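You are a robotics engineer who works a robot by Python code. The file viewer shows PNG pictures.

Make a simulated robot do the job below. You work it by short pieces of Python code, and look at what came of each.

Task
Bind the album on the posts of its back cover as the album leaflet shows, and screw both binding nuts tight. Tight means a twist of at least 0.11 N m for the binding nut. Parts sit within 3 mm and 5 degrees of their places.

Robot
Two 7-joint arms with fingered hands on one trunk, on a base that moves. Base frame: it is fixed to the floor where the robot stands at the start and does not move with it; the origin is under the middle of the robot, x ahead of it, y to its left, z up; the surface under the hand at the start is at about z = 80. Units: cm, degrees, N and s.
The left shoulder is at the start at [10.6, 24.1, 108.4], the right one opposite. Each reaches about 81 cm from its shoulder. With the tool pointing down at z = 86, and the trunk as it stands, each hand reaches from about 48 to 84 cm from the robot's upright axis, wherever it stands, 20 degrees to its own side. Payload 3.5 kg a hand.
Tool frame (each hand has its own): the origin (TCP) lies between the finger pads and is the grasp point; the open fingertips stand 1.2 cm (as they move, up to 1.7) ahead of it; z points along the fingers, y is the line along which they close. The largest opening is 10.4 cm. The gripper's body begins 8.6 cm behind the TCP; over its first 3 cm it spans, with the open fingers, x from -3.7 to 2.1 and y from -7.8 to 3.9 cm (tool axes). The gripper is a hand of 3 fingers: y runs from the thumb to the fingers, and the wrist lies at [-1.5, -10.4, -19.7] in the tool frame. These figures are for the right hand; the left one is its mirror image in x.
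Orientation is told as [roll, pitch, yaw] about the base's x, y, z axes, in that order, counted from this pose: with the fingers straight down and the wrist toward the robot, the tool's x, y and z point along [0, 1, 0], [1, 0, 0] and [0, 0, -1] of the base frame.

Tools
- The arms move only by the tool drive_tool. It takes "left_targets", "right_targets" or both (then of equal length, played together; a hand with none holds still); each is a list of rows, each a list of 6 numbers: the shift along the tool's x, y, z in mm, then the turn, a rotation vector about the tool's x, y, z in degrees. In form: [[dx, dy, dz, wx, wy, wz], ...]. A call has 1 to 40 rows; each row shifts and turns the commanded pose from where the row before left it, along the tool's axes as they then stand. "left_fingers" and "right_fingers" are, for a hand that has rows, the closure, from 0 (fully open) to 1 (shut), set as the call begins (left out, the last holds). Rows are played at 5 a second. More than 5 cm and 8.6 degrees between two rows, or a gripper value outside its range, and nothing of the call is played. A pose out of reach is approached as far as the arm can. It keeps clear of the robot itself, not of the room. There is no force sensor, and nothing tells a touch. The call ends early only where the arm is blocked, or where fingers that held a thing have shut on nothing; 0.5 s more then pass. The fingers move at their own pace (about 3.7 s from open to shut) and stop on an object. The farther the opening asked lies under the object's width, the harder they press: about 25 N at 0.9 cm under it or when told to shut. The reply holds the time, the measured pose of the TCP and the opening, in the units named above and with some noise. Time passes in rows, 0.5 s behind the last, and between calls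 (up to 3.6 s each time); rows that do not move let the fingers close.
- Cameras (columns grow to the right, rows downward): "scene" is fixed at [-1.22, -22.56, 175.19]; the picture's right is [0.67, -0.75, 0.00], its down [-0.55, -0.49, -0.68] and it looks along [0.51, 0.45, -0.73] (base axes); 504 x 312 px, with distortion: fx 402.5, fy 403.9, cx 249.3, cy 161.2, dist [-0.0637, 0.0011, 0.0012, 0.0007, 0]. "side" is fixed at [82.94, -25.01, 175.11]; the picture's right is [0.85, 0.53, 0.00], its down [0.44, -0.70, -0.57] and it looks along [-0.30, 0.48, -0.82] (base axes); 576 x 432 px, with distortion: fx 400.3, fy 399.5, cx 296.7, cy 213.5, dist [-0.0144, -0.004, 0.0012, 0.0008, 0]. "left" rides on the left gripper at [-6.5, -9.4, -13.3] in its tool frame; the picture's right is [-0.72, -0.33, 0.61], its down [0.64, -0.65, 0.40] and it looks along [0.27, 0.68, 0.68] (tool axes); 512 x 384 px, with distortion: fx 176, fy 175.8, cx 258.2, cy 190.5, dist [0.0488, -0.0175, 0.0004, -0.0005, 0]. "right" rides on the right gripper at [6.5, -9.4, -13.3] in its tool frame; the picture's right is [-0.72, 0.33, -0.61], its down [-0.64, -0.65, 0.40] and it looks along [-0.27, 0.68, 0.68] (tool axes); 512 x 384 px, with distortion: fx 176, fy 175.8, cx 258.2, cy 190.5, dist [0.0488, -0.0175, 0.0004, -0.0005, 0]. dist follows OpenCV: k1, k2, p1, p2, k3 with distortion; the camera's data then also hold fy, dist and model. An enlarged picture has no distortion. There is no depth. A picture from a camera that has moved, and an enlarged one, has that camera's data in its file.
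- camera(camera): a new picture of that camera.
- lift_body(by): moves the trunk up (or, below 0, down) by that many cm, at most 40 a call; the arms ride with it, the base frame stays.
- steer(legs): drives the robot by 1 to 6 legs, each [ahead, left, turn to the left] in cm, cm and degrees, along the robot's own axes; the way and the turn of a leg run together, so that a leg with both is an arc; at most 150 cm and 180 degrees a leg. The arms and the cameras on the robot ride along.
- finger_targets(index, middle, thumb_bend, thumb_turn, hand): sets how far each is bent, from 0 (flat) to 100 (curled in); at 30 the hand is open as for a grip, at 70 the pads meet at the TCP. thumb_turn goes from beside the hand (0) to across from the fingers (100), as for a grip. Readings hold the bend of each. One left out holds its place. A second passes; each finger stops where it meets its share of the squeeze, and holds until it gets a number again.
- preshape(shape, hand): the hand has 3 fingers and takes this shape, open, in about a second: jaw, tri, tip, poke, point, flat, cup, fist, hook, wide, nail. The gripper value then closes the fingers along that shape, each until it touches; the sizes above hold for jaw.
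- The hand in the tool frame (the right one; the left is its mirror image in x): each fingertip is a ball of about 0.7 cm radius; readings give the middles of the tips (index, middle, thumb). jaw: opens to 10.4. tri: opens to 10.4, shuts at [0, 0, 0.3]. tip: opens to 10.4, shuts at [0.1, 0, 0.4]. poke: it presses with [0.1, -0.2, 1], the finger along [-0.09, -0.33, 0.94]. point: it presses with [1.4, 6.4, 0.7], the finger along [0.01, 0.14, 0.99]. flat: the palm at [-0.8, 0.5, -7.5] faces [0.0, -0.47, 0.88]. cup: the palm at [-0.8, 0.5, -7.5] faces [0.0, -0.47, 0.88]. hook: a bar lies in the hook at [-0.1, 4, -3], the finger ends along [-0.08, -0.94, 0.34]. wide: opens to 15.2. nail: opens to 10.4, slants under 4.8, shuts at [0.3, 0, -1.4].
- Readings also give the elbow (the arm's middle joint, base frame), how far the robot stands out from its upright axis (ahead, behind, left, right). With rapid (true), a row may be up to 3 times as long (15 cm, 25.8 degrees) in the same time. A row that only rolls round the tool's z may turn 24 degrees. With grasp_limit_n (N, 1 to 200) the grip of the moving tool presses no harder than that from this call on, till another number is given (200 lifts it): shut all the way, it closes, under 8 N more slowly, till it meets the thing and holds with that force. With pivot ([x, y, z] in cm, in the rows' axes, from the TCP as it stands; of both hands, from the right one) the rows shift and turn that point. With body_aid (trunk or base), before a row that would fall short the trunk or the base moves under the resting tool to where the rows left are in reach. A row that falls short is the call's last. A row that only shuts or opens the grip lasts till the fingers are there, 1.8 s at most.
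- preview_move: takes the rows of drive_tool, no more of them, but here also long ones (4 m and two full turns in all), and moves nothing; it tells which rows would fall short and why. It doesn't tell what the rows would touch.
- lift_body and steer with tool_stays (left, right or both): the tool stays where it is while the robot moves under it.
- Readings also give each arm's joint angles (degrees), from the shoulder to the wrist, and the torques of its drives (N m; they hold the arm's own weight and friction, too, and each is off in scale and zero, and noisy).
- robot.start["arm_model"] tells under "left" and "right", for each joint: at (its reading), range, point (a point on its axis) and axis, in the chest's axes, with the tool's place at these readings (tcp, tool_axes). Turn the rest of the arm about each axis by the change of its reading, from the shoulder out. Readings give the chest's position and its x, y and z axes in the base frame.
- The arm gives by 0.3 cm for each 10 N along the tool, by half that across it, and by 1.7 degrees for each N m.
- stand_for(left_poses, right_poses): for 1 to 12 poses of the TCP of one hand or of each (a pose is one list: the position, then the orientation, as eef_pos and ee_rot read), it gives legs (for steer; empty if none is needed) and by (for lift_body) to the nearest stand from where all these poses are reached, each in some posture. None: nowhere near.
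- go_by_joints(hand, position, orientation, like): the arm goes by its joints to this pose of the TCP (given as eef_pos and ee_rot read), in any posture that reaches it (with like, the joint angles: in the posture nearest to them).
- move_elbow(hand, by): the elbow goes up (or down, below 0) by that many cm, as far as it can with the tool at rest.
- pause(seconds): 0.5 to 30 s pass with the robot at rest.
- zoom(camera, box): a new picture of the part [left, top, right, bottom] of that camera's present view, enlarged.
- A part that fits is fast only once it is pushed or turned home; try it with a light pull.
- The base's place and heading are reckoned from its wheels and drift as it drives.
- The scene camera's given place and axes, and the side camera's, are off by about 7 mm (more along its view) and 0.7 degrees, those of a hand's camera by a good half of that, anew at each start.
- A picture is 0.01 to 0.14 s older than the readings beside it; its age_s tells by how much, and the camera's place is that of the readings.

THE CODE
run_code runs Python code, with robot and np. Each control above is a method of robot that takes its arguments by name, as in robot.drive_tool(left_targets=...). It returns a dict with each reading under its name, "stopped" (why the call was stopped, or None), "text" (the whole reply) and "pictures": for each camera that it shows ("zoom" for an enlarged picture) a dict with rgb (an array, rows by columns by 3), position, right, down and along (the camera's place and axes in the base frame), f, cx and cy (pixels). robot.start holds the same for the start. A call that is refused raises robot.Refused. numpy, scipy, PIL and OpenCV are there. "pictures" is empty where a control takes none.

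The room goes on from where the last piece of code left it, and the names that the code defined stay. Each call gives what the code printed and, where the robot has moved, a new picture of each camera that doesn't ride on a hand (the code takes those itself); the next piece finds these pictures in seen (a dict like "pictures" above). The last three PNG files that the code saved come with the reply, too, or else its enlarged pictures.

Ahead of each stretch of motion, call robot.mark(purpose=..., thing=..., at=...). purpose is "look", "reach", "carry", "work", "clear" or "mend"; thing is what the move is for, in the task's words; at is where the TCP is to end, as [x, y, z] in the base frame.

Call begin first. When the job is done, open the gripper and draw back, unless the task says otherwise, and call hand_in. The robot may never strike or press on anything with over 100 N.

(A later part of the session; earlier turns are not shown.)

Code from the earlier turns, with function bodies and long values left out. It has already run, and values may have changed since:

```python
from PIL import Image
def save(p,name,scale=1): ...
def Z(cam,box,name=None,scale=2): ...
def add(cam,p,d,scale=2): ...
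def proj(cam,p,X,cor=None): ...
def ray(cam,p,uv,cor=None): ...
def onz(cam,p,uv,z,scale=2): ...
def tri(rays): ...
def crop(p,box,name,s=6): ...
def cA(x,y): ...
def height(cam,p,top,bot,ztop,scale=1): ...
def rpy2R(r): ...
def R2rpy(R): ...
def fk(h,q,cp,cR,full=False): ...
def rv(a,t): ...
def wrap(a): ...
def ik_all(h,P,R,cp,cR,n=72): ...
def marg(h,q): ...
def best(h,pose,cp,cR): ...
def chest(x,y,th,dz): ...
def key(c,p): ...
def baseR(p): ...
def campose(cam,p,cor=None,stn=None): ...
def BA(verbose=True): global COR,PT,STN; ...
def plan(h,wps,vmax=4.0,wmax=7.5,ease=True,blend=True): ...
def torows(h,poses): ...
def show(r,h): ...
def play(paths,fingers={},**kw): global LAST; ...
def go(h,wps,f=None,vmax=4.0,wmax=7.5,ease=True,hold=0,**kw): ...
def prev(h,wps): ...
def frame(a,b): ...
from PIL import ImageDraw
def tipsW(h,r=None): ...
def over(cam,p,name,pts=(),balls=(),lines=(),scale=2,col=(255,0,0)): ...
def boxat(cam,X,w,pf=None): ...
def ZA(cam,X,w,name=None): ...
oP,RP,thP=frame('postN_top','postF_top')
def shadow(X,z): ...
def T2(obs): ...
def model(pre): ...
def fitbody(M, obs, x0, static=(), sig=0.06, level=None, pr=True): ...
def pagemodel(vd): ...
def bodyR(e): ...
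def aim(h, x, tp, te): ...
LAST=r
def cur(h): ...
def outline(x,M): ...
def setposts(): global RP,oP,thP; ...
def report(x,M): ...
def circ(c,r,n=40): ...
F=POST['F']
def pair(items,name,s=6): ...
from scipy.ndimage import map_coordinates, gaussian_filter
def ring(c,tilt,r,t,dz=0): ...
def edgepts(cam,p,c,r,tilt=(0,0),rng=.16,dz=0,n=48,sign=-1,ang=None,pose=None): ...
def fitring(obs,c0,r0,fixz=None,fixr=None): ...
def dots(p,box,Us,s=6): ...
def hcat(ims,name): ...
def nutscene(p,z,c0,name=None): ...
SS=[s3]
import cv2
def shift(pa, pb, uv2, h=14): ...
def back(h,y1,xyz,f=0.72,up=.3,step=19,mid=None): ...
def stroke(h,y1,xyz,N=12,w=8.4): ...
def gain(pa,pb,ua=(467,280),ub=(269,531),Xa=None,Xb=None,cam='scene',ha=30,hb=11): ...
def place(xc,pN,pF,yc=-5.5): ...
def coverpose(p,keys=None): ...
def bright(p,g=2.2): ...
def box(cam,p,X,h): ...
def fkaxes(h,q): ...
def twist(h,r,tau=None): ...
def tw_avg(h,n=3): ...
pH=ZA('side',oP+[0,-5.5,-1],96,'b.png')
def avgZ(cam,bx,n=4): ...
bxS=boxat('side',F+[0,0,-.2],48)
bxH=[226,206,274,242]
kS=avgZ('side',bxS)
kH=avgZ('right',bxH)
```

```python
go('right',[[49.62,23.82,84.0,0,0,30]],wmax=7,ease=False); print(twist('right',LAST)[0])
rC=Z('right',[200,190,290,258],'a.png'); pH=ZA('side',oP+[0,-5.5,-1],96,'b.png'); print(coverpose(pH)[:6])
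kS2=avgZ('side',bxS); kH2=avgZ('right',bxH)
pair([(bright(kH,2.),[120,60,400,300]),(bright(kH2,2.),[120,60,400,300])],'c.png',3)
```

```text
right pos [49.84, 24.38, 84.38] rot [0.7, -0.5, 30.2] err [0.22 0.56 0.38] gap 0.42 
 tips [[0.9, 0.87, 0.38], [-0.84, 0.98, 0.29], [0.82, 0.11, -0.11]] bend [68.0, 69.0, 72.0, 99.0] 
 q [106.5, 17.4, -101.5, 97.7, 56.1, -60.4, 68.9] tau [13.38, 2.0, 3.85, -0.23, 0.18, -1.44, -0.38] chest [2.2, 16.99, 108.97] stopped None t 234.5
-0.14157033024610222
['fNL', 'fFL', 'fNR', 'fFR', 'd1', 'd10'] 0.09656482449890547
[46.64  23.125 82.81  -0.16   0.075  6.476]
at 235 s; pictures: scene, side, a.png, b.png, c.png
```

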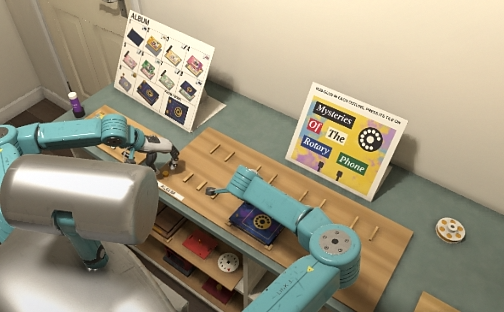

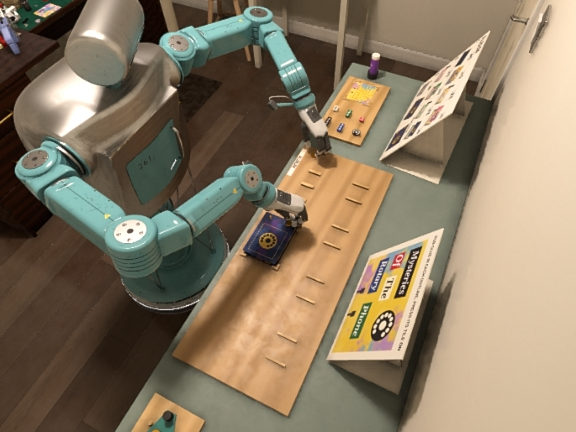

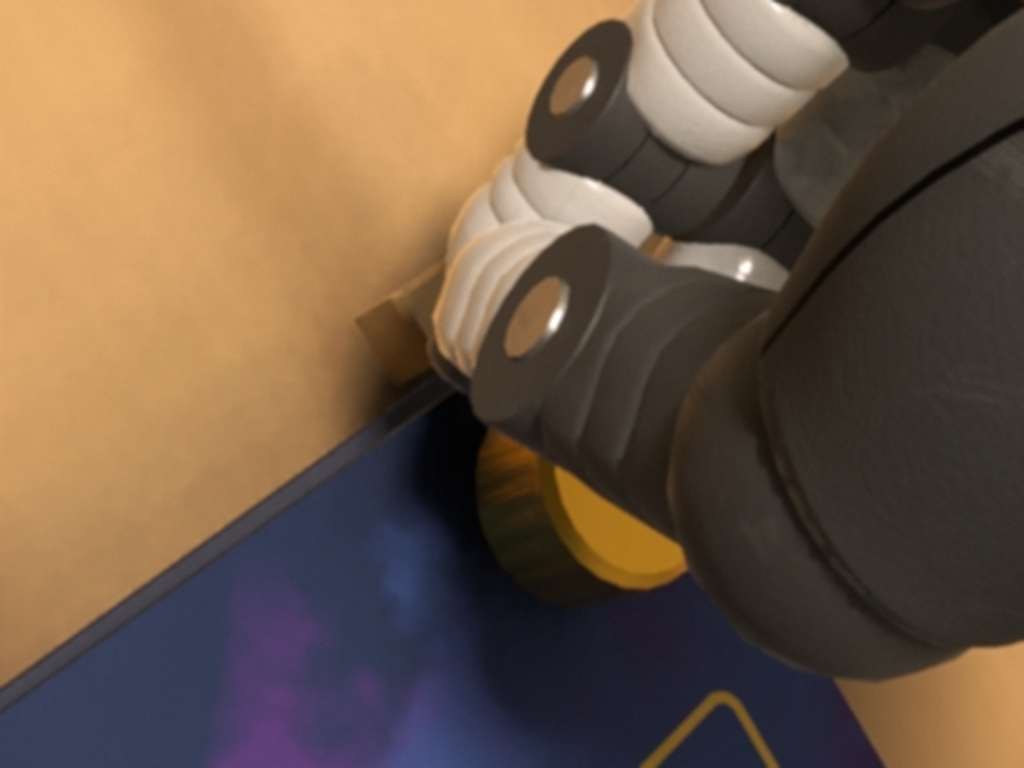

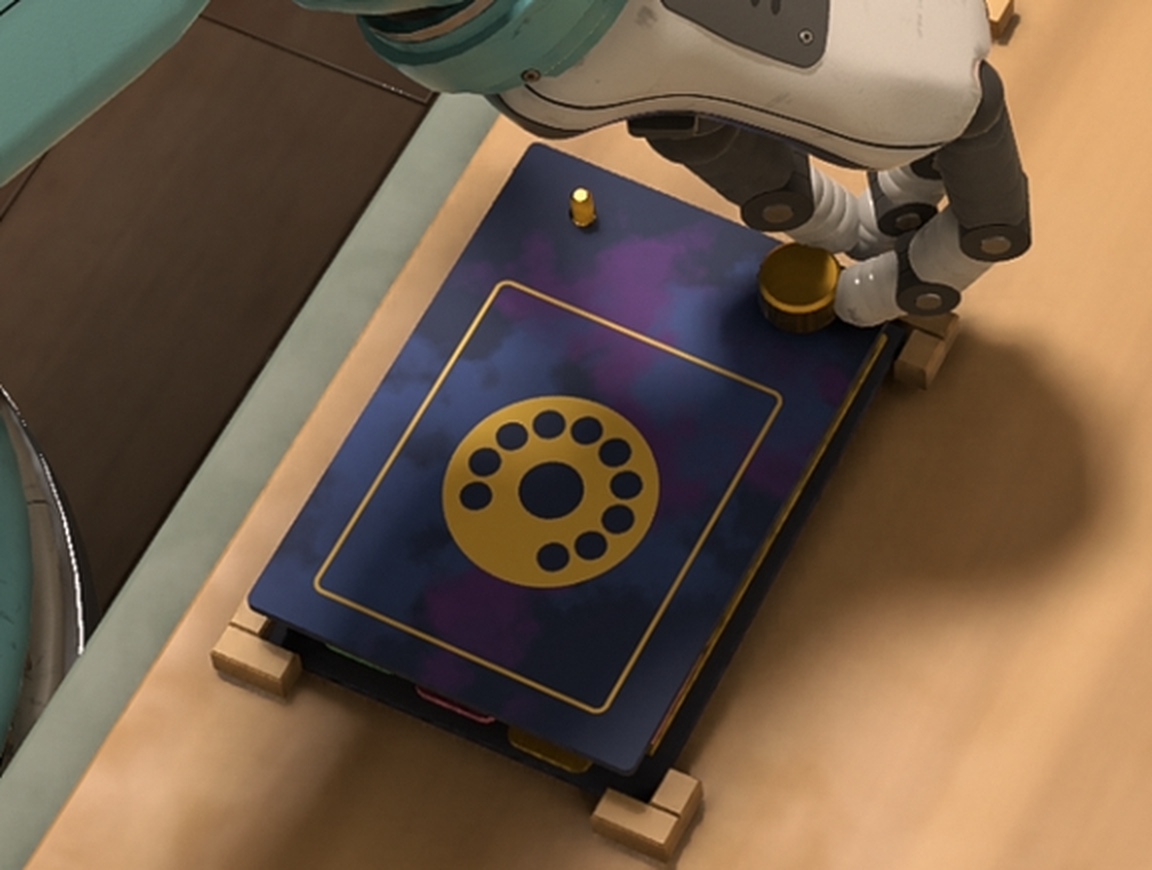

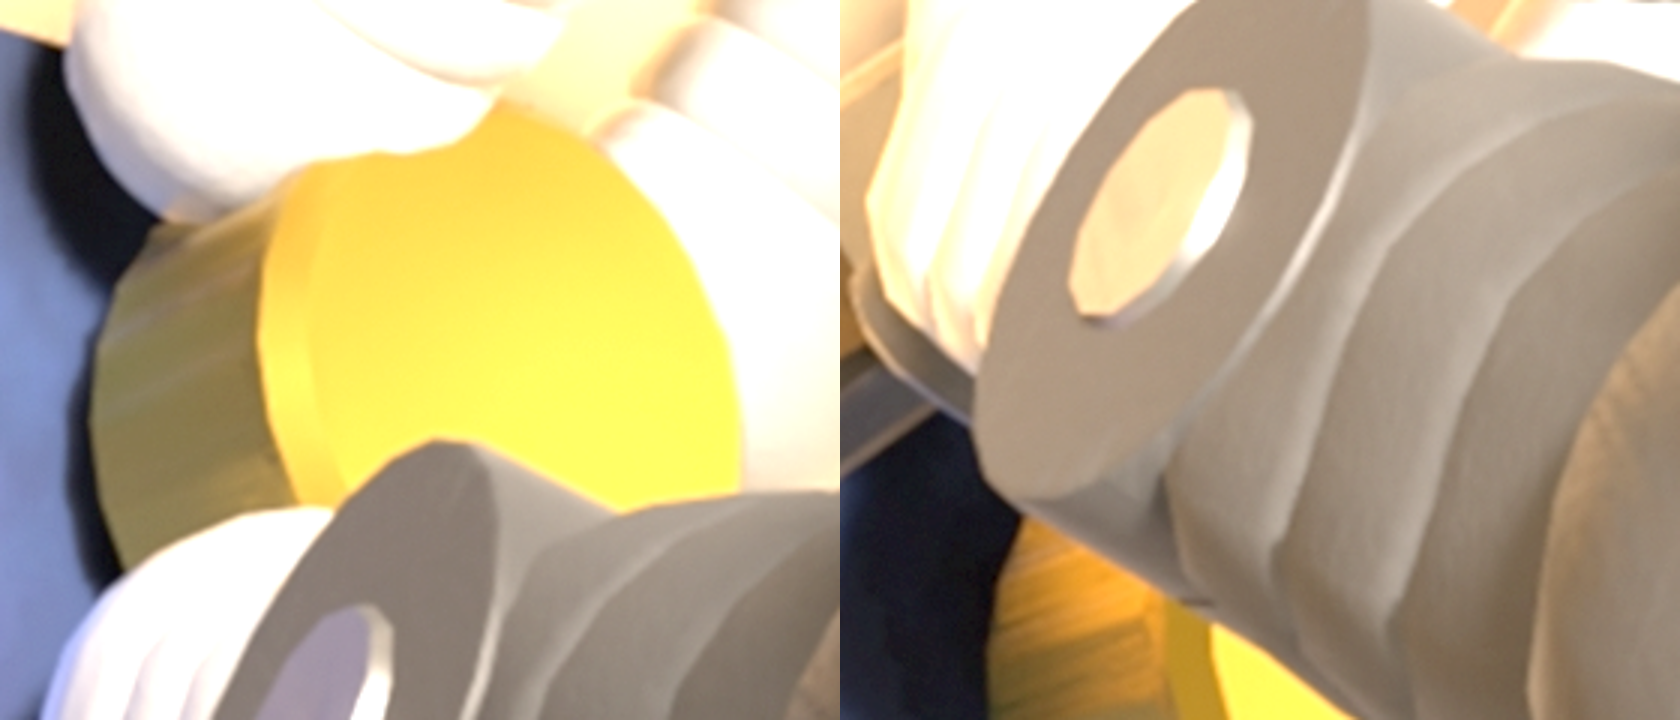

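```python
robot.mark(purpose='mend',thing='binding nut',at=[49.5,24.6,86.0])
play({'right':[[49.75,24.85,84.45,0,0,30],[49.45,25.35,85.0,0,0,30],[49.4,25.3,85.8,0,0,33],[49.45,24.8,86.1,0,0,38]]},{'right':0.70},grasp_limit_n=12)
rC=Z('right',[110,130,330,295],'a.png'); pH=ZA('side',oP+[0,-5.5,-1],96,'b.png'); sF=ZA('scene',oP+[0,-5.5,-1],84,'c.png')
```

```text
right pos [49.49, 24.84, 86.24] rot [0.0, -0.2, 37.8] err [0.04 0.04 0.14] gap 3.25 
 tips [[0.93, 2.29, 0.38], [-0.87, 2.3, 0.35], [-0.01, -2.44, 0.36]] bend [58.0, 58.0, 57.0, 100.0] 
 q [108.3, 17.5, -100.5, 96.4, 61.9, -57.3, 58.4] tau [14.57, -0.7, 6.39, -0.71, -0.33, 0.45, -0.09] chest [1.98, 17.04, 109.02] stopped None t 236.0
at 236 s; pictures: scene, side, a.png, b.png, c.png
```

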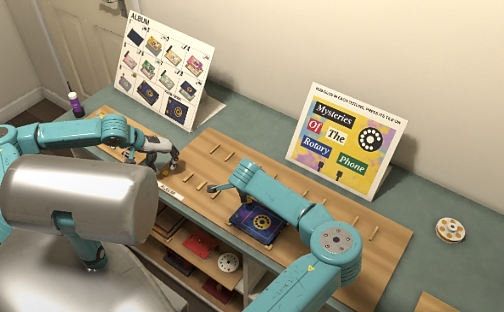

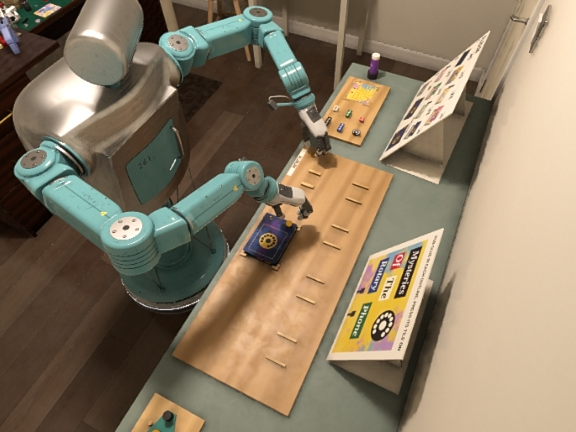

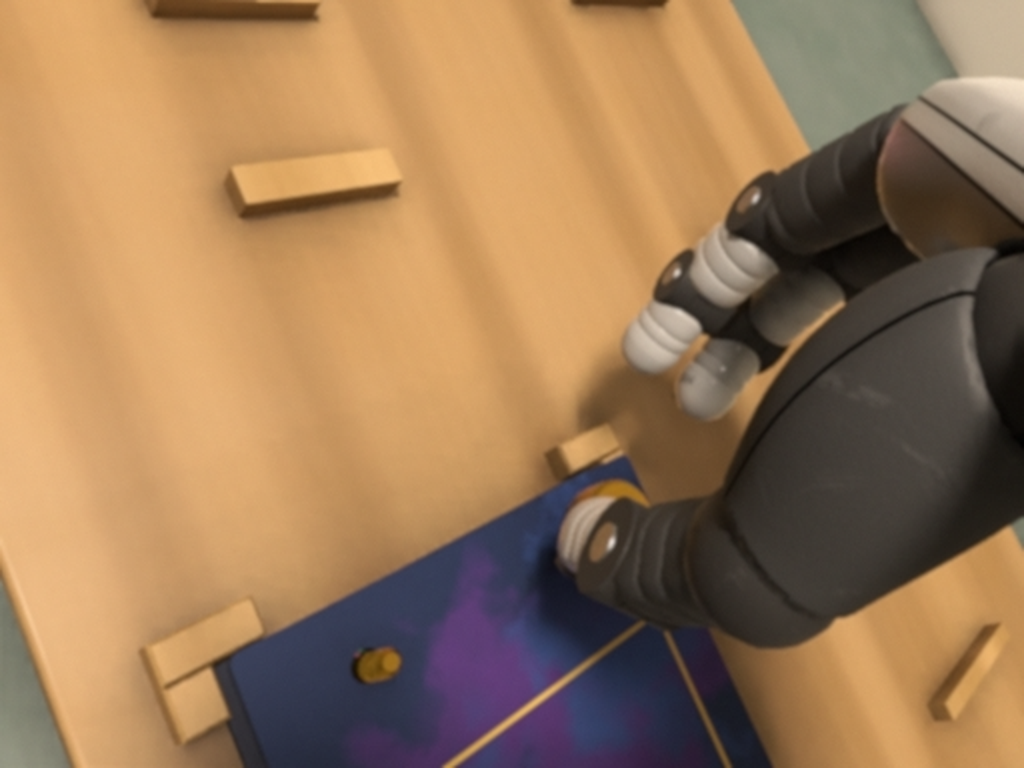

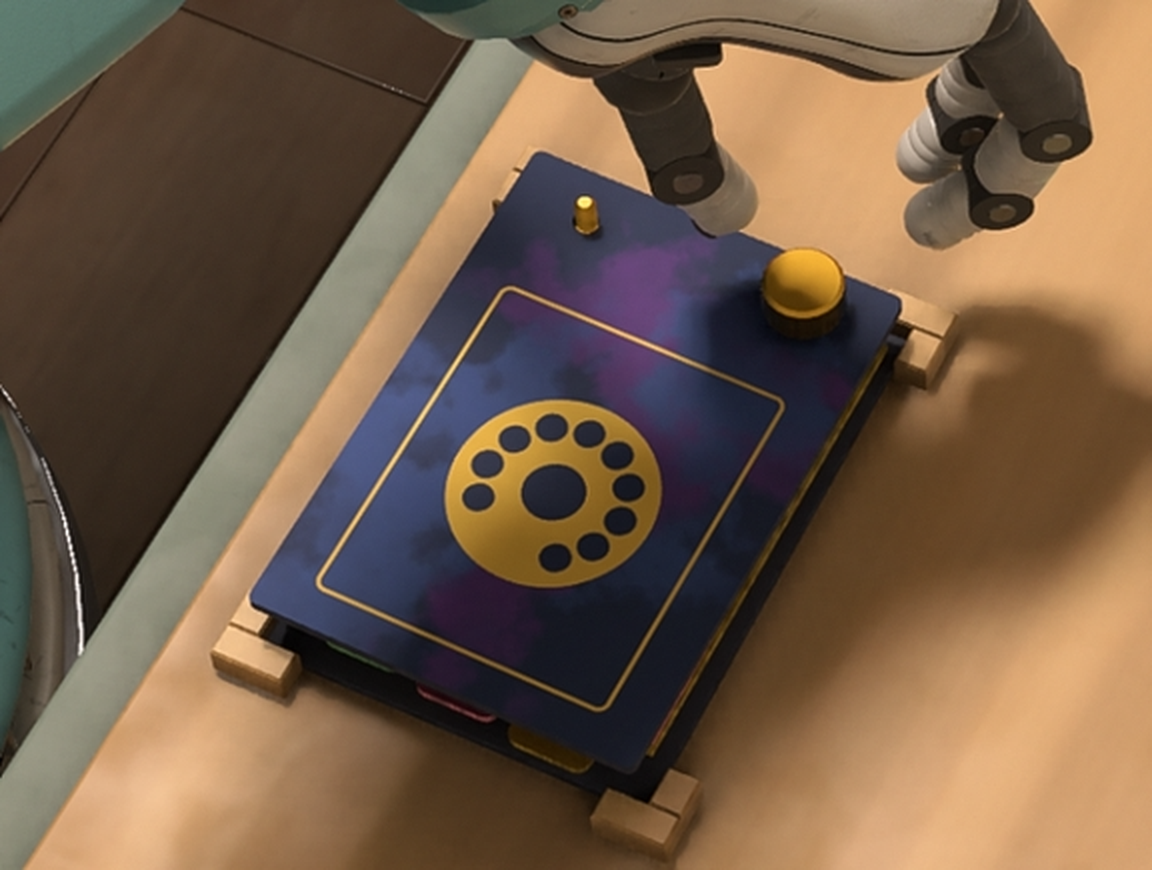

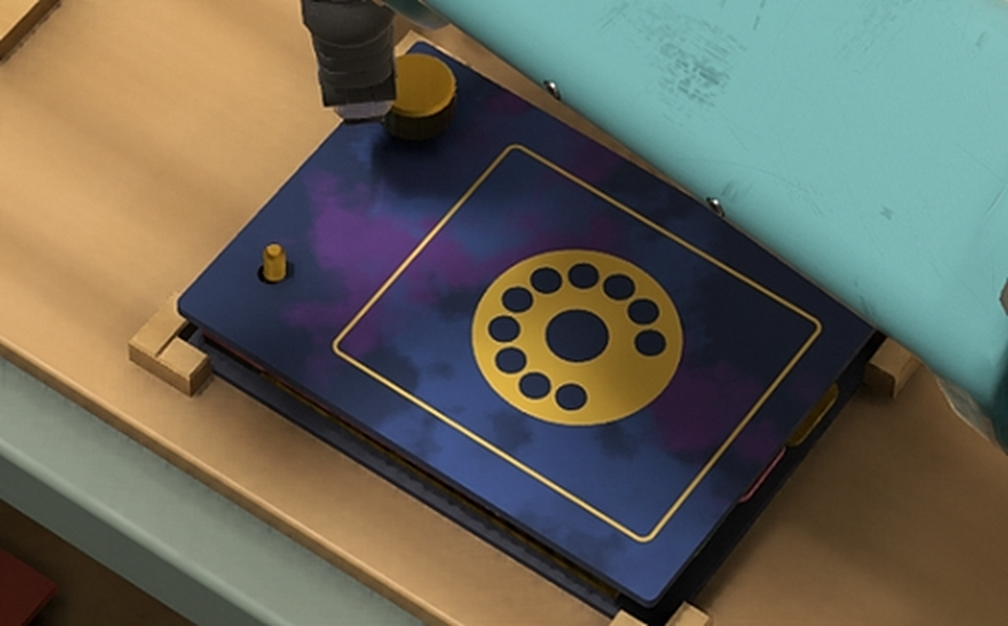

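```python
s3=ZA('scene',F+[0,-1,0.5],60,'a.png')
def shift(pa,pb,uv2,h=14,m=40):
    g=lambda p:cv2.resize((p['rgb'].astype(np.float32)@np.float32([.4,.6,-.5])),None,fx=4,fy=4,interpolation=cv2.INTER_CUBIC)
    A,B=g(pa),g(pb); u,v=(np.array(uv2)*2).astype(int); Hx,Hy=(np.array(h)*np.ones(2)*4).astype(int)
    R_=cv2.matchTemplate(B[v-Hy-m:v+Hy+m,u-Hx-m:u+Hx+m],A[v-Hy:v+Hy,u-Hx:u+Hx],cv2.TM_CCOEFF_NORMED); k=np.unravel_index(R_.argmax(),R_.shape)
    def sp(a,b,c): return .5*(a-c)/(a-2*b+c)
    return np.array([k[1]-m+sp(*R_[k[0],k[1]-1:k[1]+2]),k[0]-m+sp(*R_[k[0]-1:k[0]+2,k[1]])])/2,float(R_.max())
for s in SS[-4:]: gain(s,s3,ua=(488,283),ha=(20,26))
for s in SS[-4:-1]: gain(s,SS[-1],ua=(488,283),ha=(20,26))
pair([(SS[-1],[190,105,290,205]),(s3,[195,110,295,210])],'b.png',6)
```

```text
album shift [-0.022 -0.265] twist -0.47 dz -0.11 match 0.793 0.985
album shift [-0.094 -0.285] twist -0.23 dz -0.065 match 0.787 0.981
album shift [-0.04  -0.284] twist -0.32 dz -0.044 match 0.765 0.985
album shift [-0.114 -0.319] twist 0.09 dz -0.02 match 0.772 0.981
album shift [0.093 0.054] twist -0.42 dz -0.097 match 0.993 0.994
album shift [0.021 0.034] twist -0.28 dz -0.055 match 0.998 0.995
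album shift [0.076 0.036] twist -0.25 dz -0.022 match 0.995 0.995
at 236 s; pictures: a.png, b.png
```

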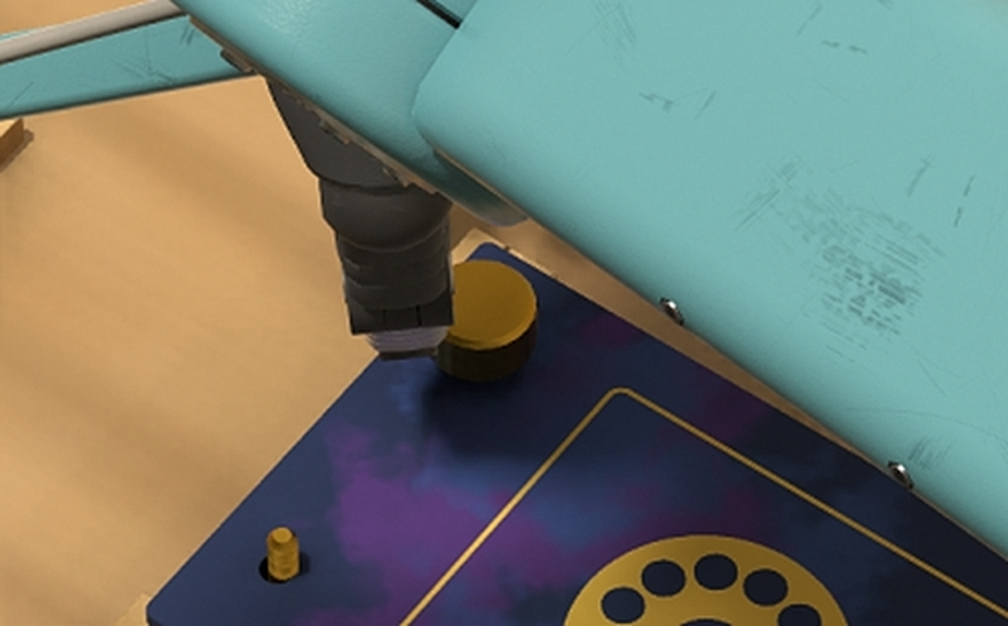

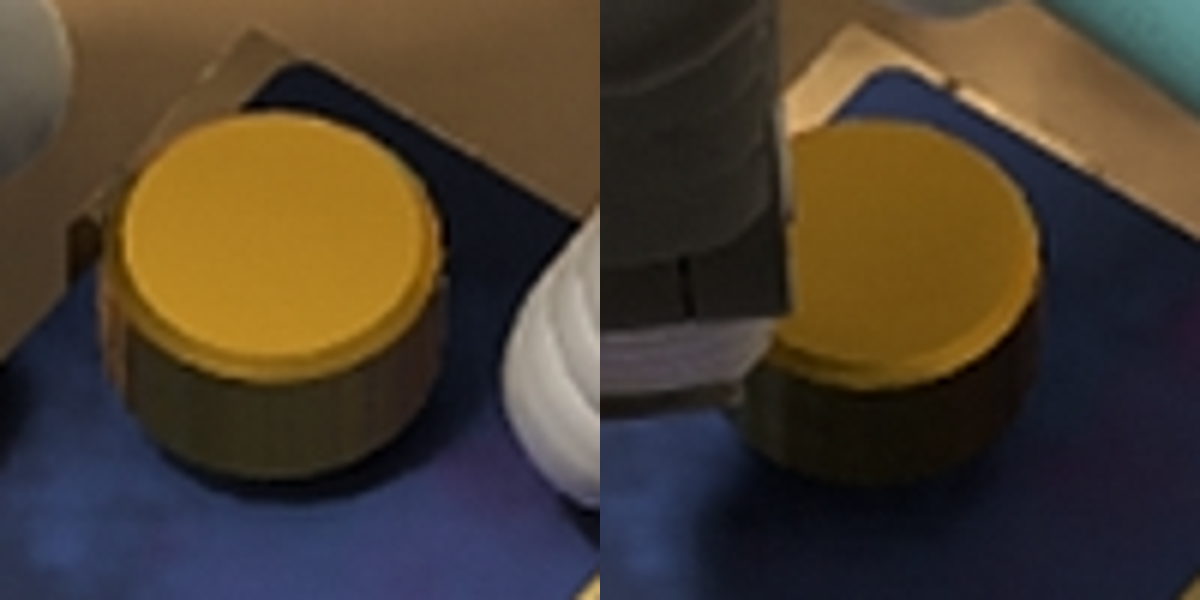

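```python
pN,e=T2([('scene',s3,(282.5,535)),('side',pH,(585,202))]); pF=onz('side',pH,(803,276.5),84.06); print(pN,e,pF,T2([('scene',s3,(481.5,300.5)),('side',pH,(803,276.5))]))
robot.mark(purpose='work',thing='binding nut',at=[float(pF[0]),float(pF[1]),84.05])
go('right',[[pF[0],pF[1]+.1,85.7,0,0,70],[pF[0]+.02,pF[1]+.02,85.0,0,0,95],[pF[0]+.03,pF[1]+.02,84.03,0,0,115]],wmax=8.2)
r3=Z('right',[200,190,290,258],'b.png'); s3=ZA('scene',F+[0,-1,0.5],60); SS.append(s3)
for s in SS[-4:-1]: gain(s,s3)
pair([(s,[190,105,290,215]) for s in SS[-3:]],'a.png',4)
```

```text
[44.078 22.79  83.718] [0.008, 0.008] [49.572 23.53  84.06 ] (array([49.617, 23.427, 84.162]), [0.043, 0.043])
right pos [49.61, 23.61, 83.94] rot [0.3, -0.2, 115.0] err [ 0.008  0.06  -0.09 ] gap 3.25 
 tips [[0.93, 2.29, 0.38], [-0.87, 2.3, 0.35], [0.05, -2.24, 0.28]] bend [58.0, 58.0, 57.0, 100.0] 
 q [96.6, 10.4, -85.6, 58.2, 116.3, -72.3, -66.9] tau [16.66, -1.33, 5.61, 0.68, 0.57, 0.25, -0.1] chest [2.01, 16.98, 108.89] stopped None t 238.5
album shift [-0.1   -0.284] twist 0.19 dz -0.051 match 0.995 0.993
album shift [-0.046 -0.283] twist 0.15 dz -0.016 match 0.99 0.996
album shift [-0.12  -0.319] twist 0.46 dz 0.005 match 0.995 0.996
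at 239 s; pictures: scene, side, b.png, a.png
```

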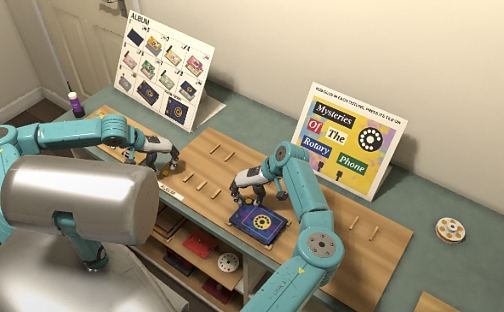

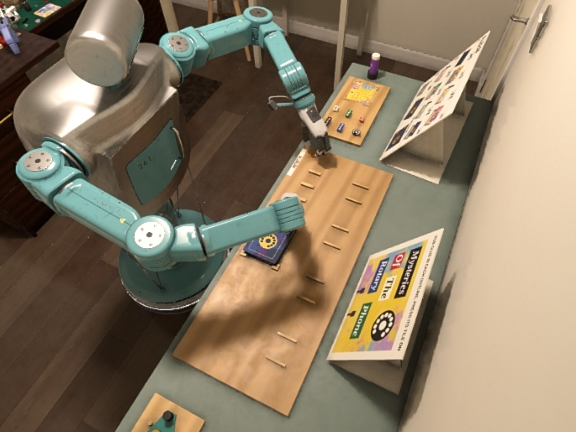

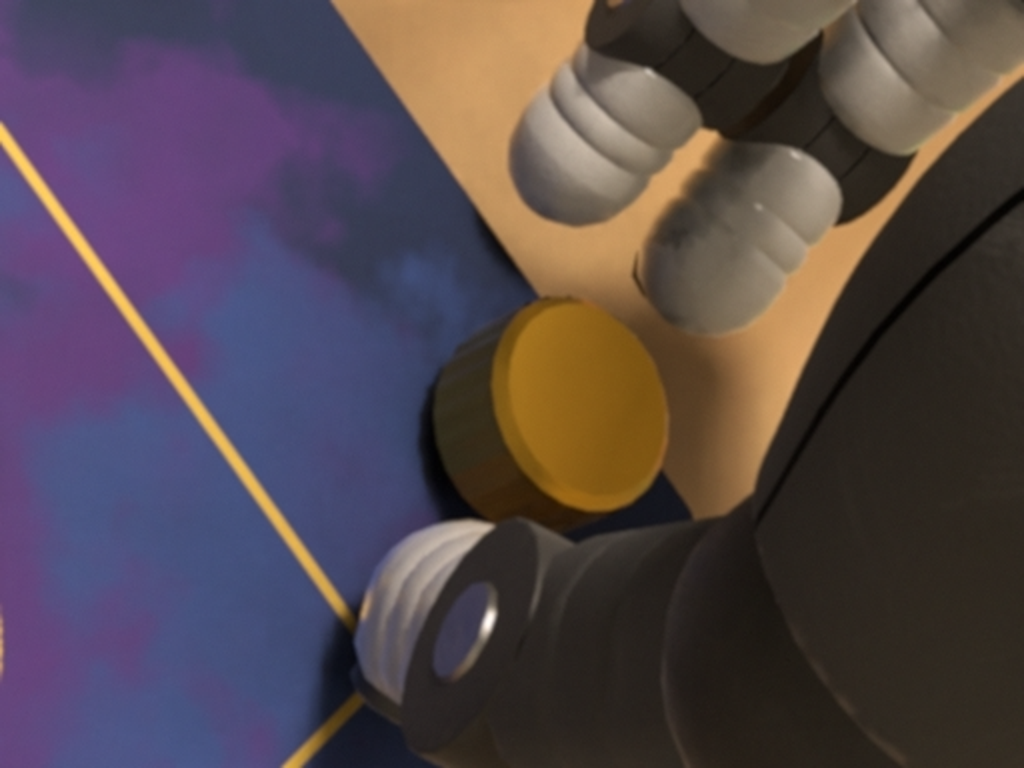

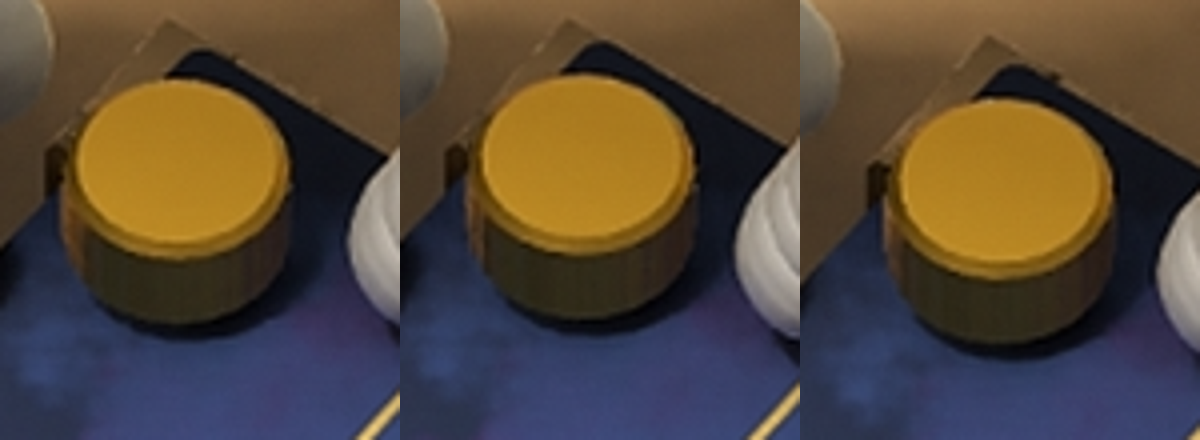

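```python
c=cur('right'); q=[49.63,23.5,84.0,0,0]
play({'right':[c]+[q+[y] for y in (107,95,81,67,53,39,25)]},{'right':1.0},grasp_limit_n=14); print(twist('right',LAST)[0])
rC=Z('right',[200,190,290,258],'a.png'); pH=ZA('side',oP+[0,-5.5,-1],96,'b.png'); print(coverpose(pH)[:6]); print(LAST['pictures'].keys())
```

```text
right pos [49.56, 23.85, 84.48] rot [0.2, -0.6, 25.4] err [-0.07  0.35  0.48] gap 1.12 
 tips [[0.77, 0.42, 0.23], [-0.9, 1.18, 0.39], [0.69, -0.88, 0.08]] bend [71.0, 67.0, 65.0, 99.0] 
 q [108.4, 16.4, -103.5, 99.0, 55.0, -63.1, 75.9] tau [14.72, 3.39, 3.85, -1.5, -0.59, -1.44, -0.33] chest [1.97, 17.15, 108.77] stopped None t 241.7
-0.10703366490130412
['fNL', 'fFL', 'fNR', 'fFR', 'd1', 'd10'] 0.1147788163741632
[46.676 23.022 82.81  -0.16   0.075  6.456]
dict_keys([])
at 242 s; pictures: scene, side, a.png, b.png
```

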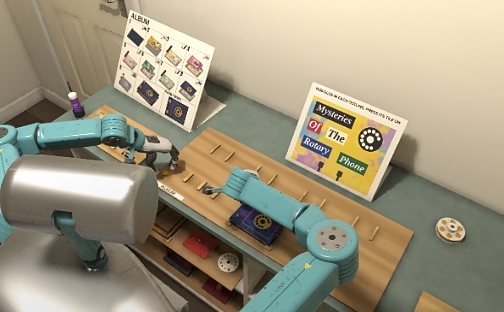

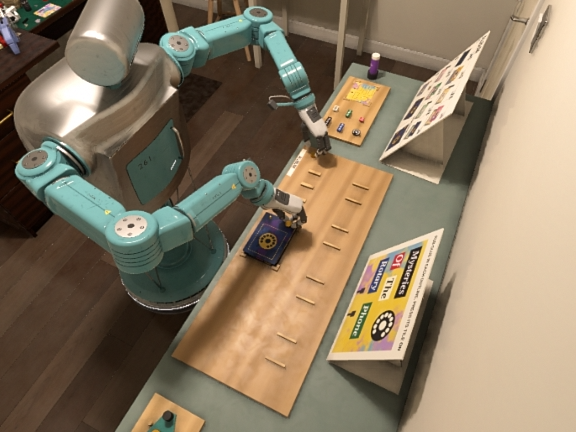

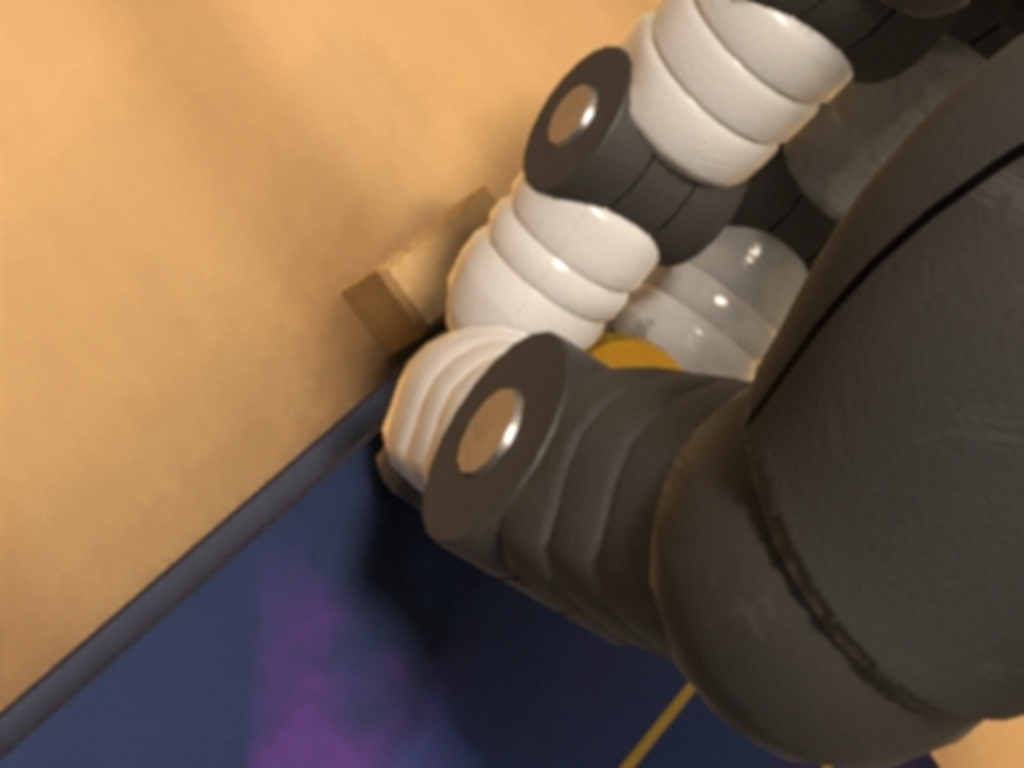

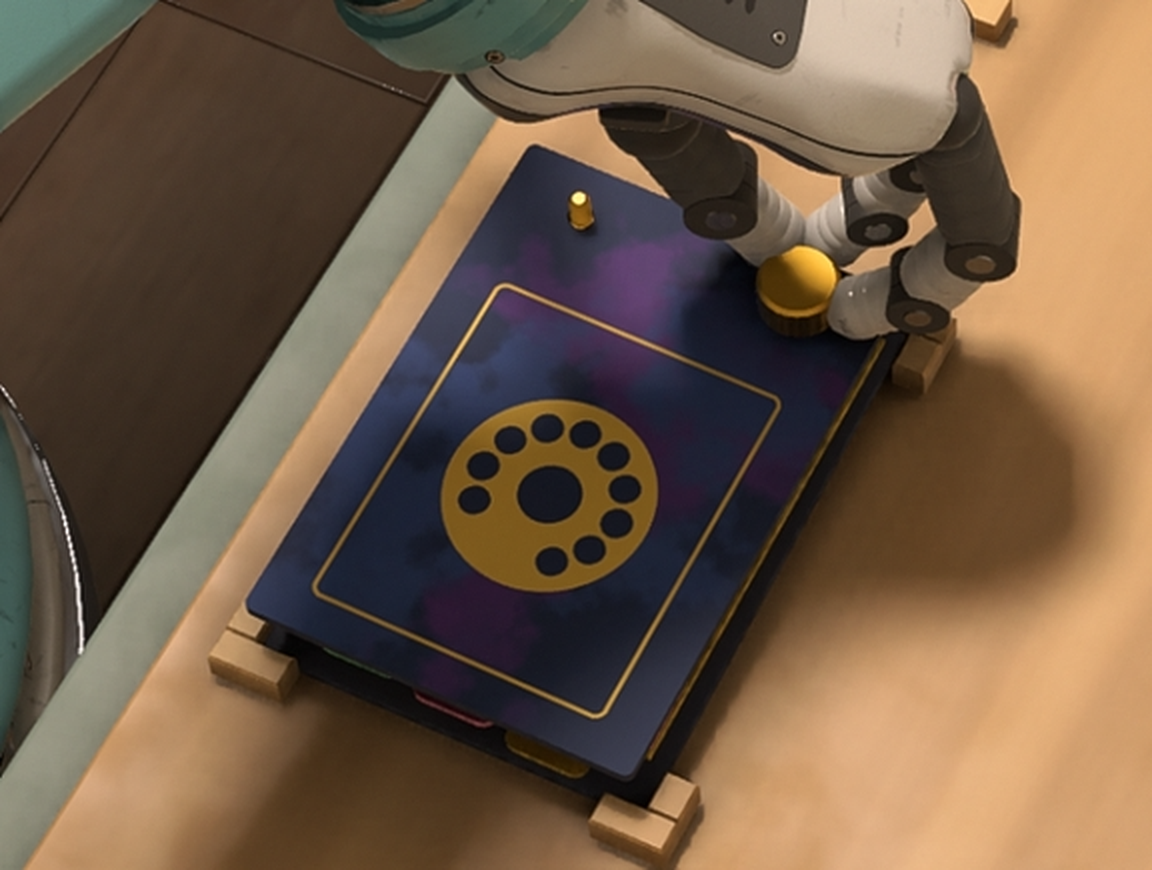

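```python
r10=r3; wedge=dict(LAST)
play({'right':[[49.6,23.5,84.15,0,0,25],[49.6,23.42,84.2,0,0,25],[49.6,23.42,84.2,0,0,25]]},{'right':0.72})
rC=Z('right',[200,190,290,258],'a.png'); pH=ZA('side',oP+[0,-5.5,-1],96,'b.png'); print(coverpose(pH)[:6]); print(twist('right',LAST)[0])
free=dict(LAST)
def wrench(h,r,r0):
    A,P,tcp,Rt=fkaxes(h,r[h+'_joint angles']); d=np.array(r[h+'_joint torques'])-np.array(r0[h+'_joint torques'])
    J=np.c_[np.cross(A,(tcp-P)/100)@Rt,A@Rt]; sg=np.array([.5,.5,.3,.35,.1,.1,.06]); pr=np.array([50,50,50,.06,.06,.5])
    M_=np.vstack([J/sg[:,None],np.diag(1/pr)]); w=np.linalg.lstsq(M_,np.r_[d/sg,np.zeros(6)],rcond=None)[0]
    return w,np.sqrt(np.diag(np.linalg.inv(M_.T@M_)))
print(wrench('right',wedge,free))
```

```text
right pos [49.64, 23.4, 84.43] rot [0.2, -0.1, 25.0] err [ 0.04 -0.02  0.23] gap 3.02 
 tips [[0.81, 2.34, 0.42], [-0.82, 2.13, 0.41], [0.01, -2.56, 0.37]] bend [57.0, 58.0, 57.0, 100.0] 
 q [108.4, 16.7, -103.4, 98.7, 55.9, -63.4, 75.2] tau [14.41, -0.13, 6.65, -0.46, -0.42, 0.38, -0.16] chest [2.14, 17.08, 108.81] stopped None t 242.9
['fNL', 'fFL', 'fNR', 'fFR', 'd1', 'd10'] 0.01176590084346163
[46.803 22.968 82.81  -0.16   0.075  6.099]
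-0.26293666914900304
(array([-7.592, -1.831,  0.99 , -0.02 , -0.011,  0.132]), array([0.487, 0.818, 0.896, 0.059, 0.058, 0.075]))
at 243 s; pictures: scene, side, a.png, b.png
```

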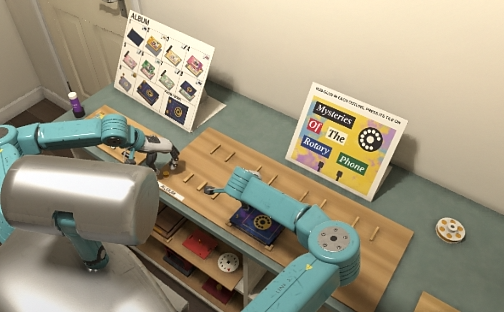

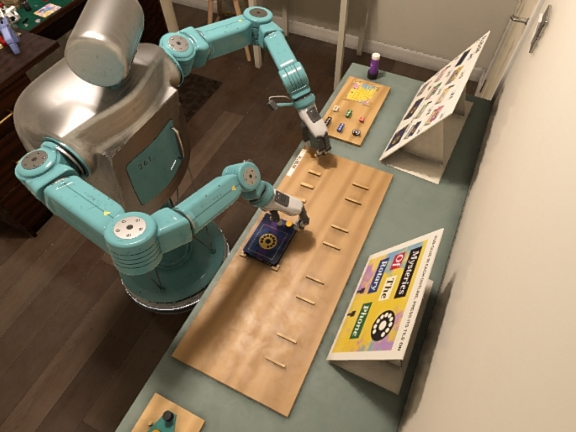

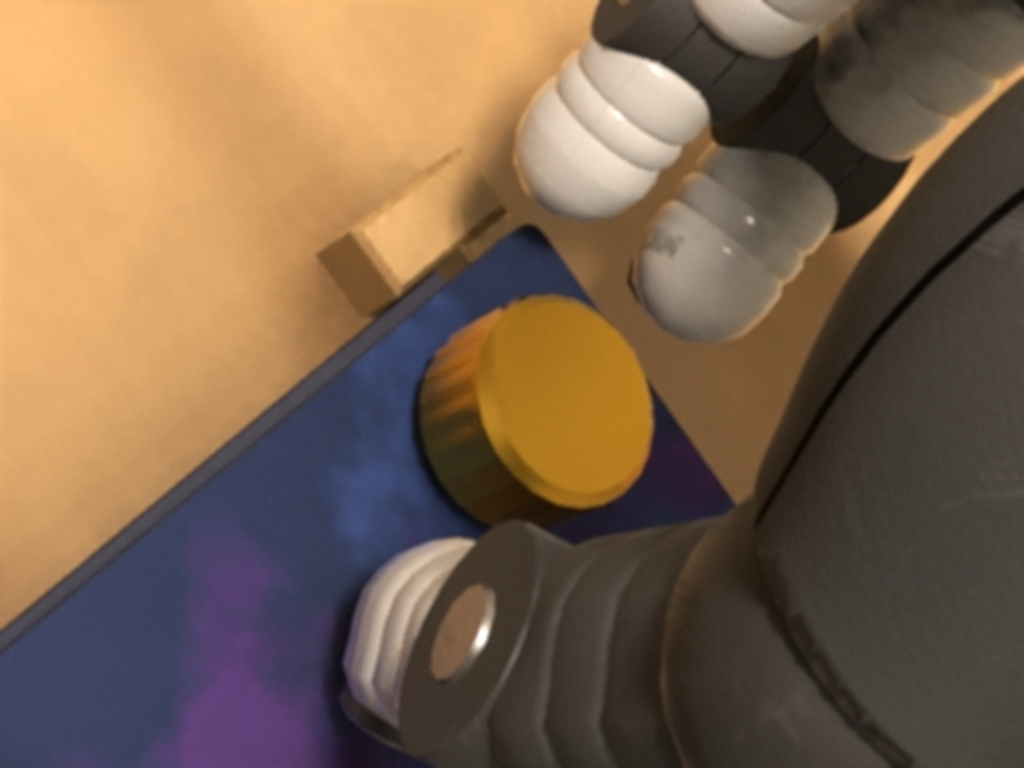

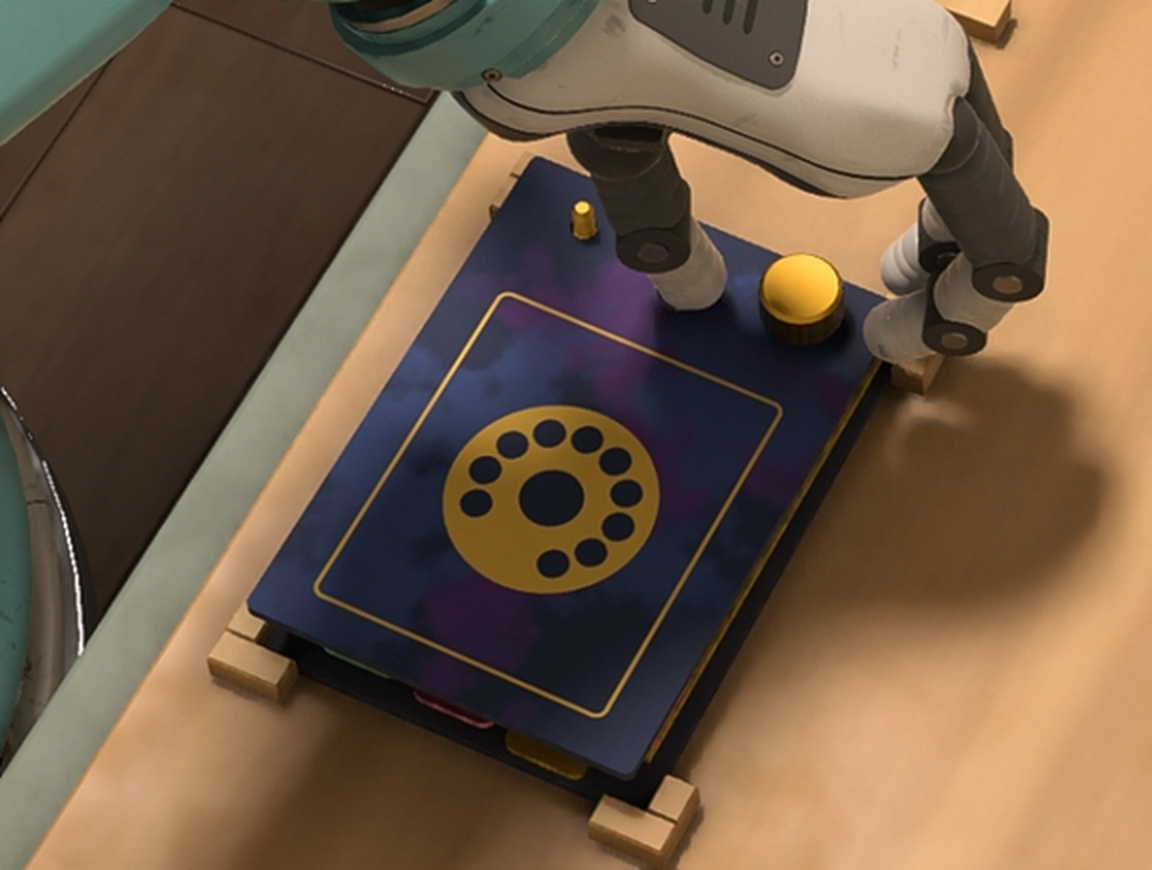

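```python
kH=avgZ('right',[222,205,278,247],6); kS=avgZ('side',bxS,6)
nt=T2([('side',pH,(802,282.5)),('right',rC,(573,394))]); print(nt, onz('side',pH,(802,282.5),84.08))
def lum(p): return p.get('f32',p['rgb'].astype(float))@[.45,.55,-.3]
def outline(cam,p,c,r,dz,ang,rng=.06,sig=.8):
    g=gaussian_filter(lum(p),sig); t=np.radians(ang); rs=np.linspace(r-rng,r+rng,61)
    U=np.array([proj(cam,p,ring(c,(0,0),q,t,dz)) for q in rs]); V=map_coordinates(g,[U[...,1]-.5,U[...,0]-.5],order=3)
    D=np.abs(np.gradient(V,axis=0)); W=np.clip(D-.6*D.max(0),0,None); return (W*rs[:,None]).sum(0)/W.sum(0),D.max(0)
def wall(cam,p,c,ang,r=.95,zs=np.linspace(-.2,-1.0,40)):
    t=np.radians(ang); U=np.array([proj(cam,p,ring(c,(0,0),r,t,z)) for z in zs]); return map_coordinates(lum(p),[U[...,1]-.5,U[...,0]-.5],order=3)
def plot(curves,name,W=1400,H=160):
    im=Image.new('RGB',(W,H*len(curves)),'white'); d=ImageDraw.Draw(im)
    for i,(x_,y_,lab) in enumerate(curves):
        X=(x_-x_.min())/np.ptp(x_)*(W-20)+10; lo,hi=np.percentile(y_,[1,99]); Y=H*(i+1)-15-(np.clip(y_,lo,hi)-lo)/(hi-lo)*(H-30)
        for g_ in np.arange(np.ceil(x_.min()/10)*10,x_.max(),10): u=(g_-x_.min())/np.ptp(x_)*(W-20)+10; d.line([u,H*i,u,H*i+H],fill=(220,220,220)); d.text((u+1,H*i+H-12),str(int(g_)),fill=0)
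        d.line(list(zip(X,Y)),fill=(0,0,200)); d.text((12,H*i+2),f'{lab} {lo:.3f}..{hi:.3f}',fill=(200,0,0))
    im.save(name)
cH=onz('right',rC,(573,394),84.08); cS=onz('side',pH,(802,282.5),84.08)
over('right',kH,'b.png',lines=[circ(cH,.847),circ(cH-[0,0,.1],.947),circ(cH-[0,0,1.1],.947)])
a_=np.arange(0,360,.5); aH=np.degrees(np.arctan2(*(campose('right',kH)[0]-cH)[1::-1])); print(aH)
hp=lambda y,s=16:y-gaussian_filter(y,s,mode='nearest')
an=aH+np.arange(-75,75,.5)
plot([(an+180,hp(outline('right',kH,cH,.86,0,an+180,.1)[0]),'far'),(an,hp(outline('right',kH,cH,.947,-.1,an,.08)[0]),'near'),(an,hp(outline('right',kH,cH,.947,-1.1,an,.12)[0]),'bottom'),(an,hp(np.log(wall('right',kH,cH,an).mean(0))),'wall')],'a.png')
```

```text
(array([49.676, 23.301, 84.173]), [0.02, 0.02]) [49.648 23.371 84.08 ]
171.16508470878802
at 243 s; pictures: b.png, a.png
```

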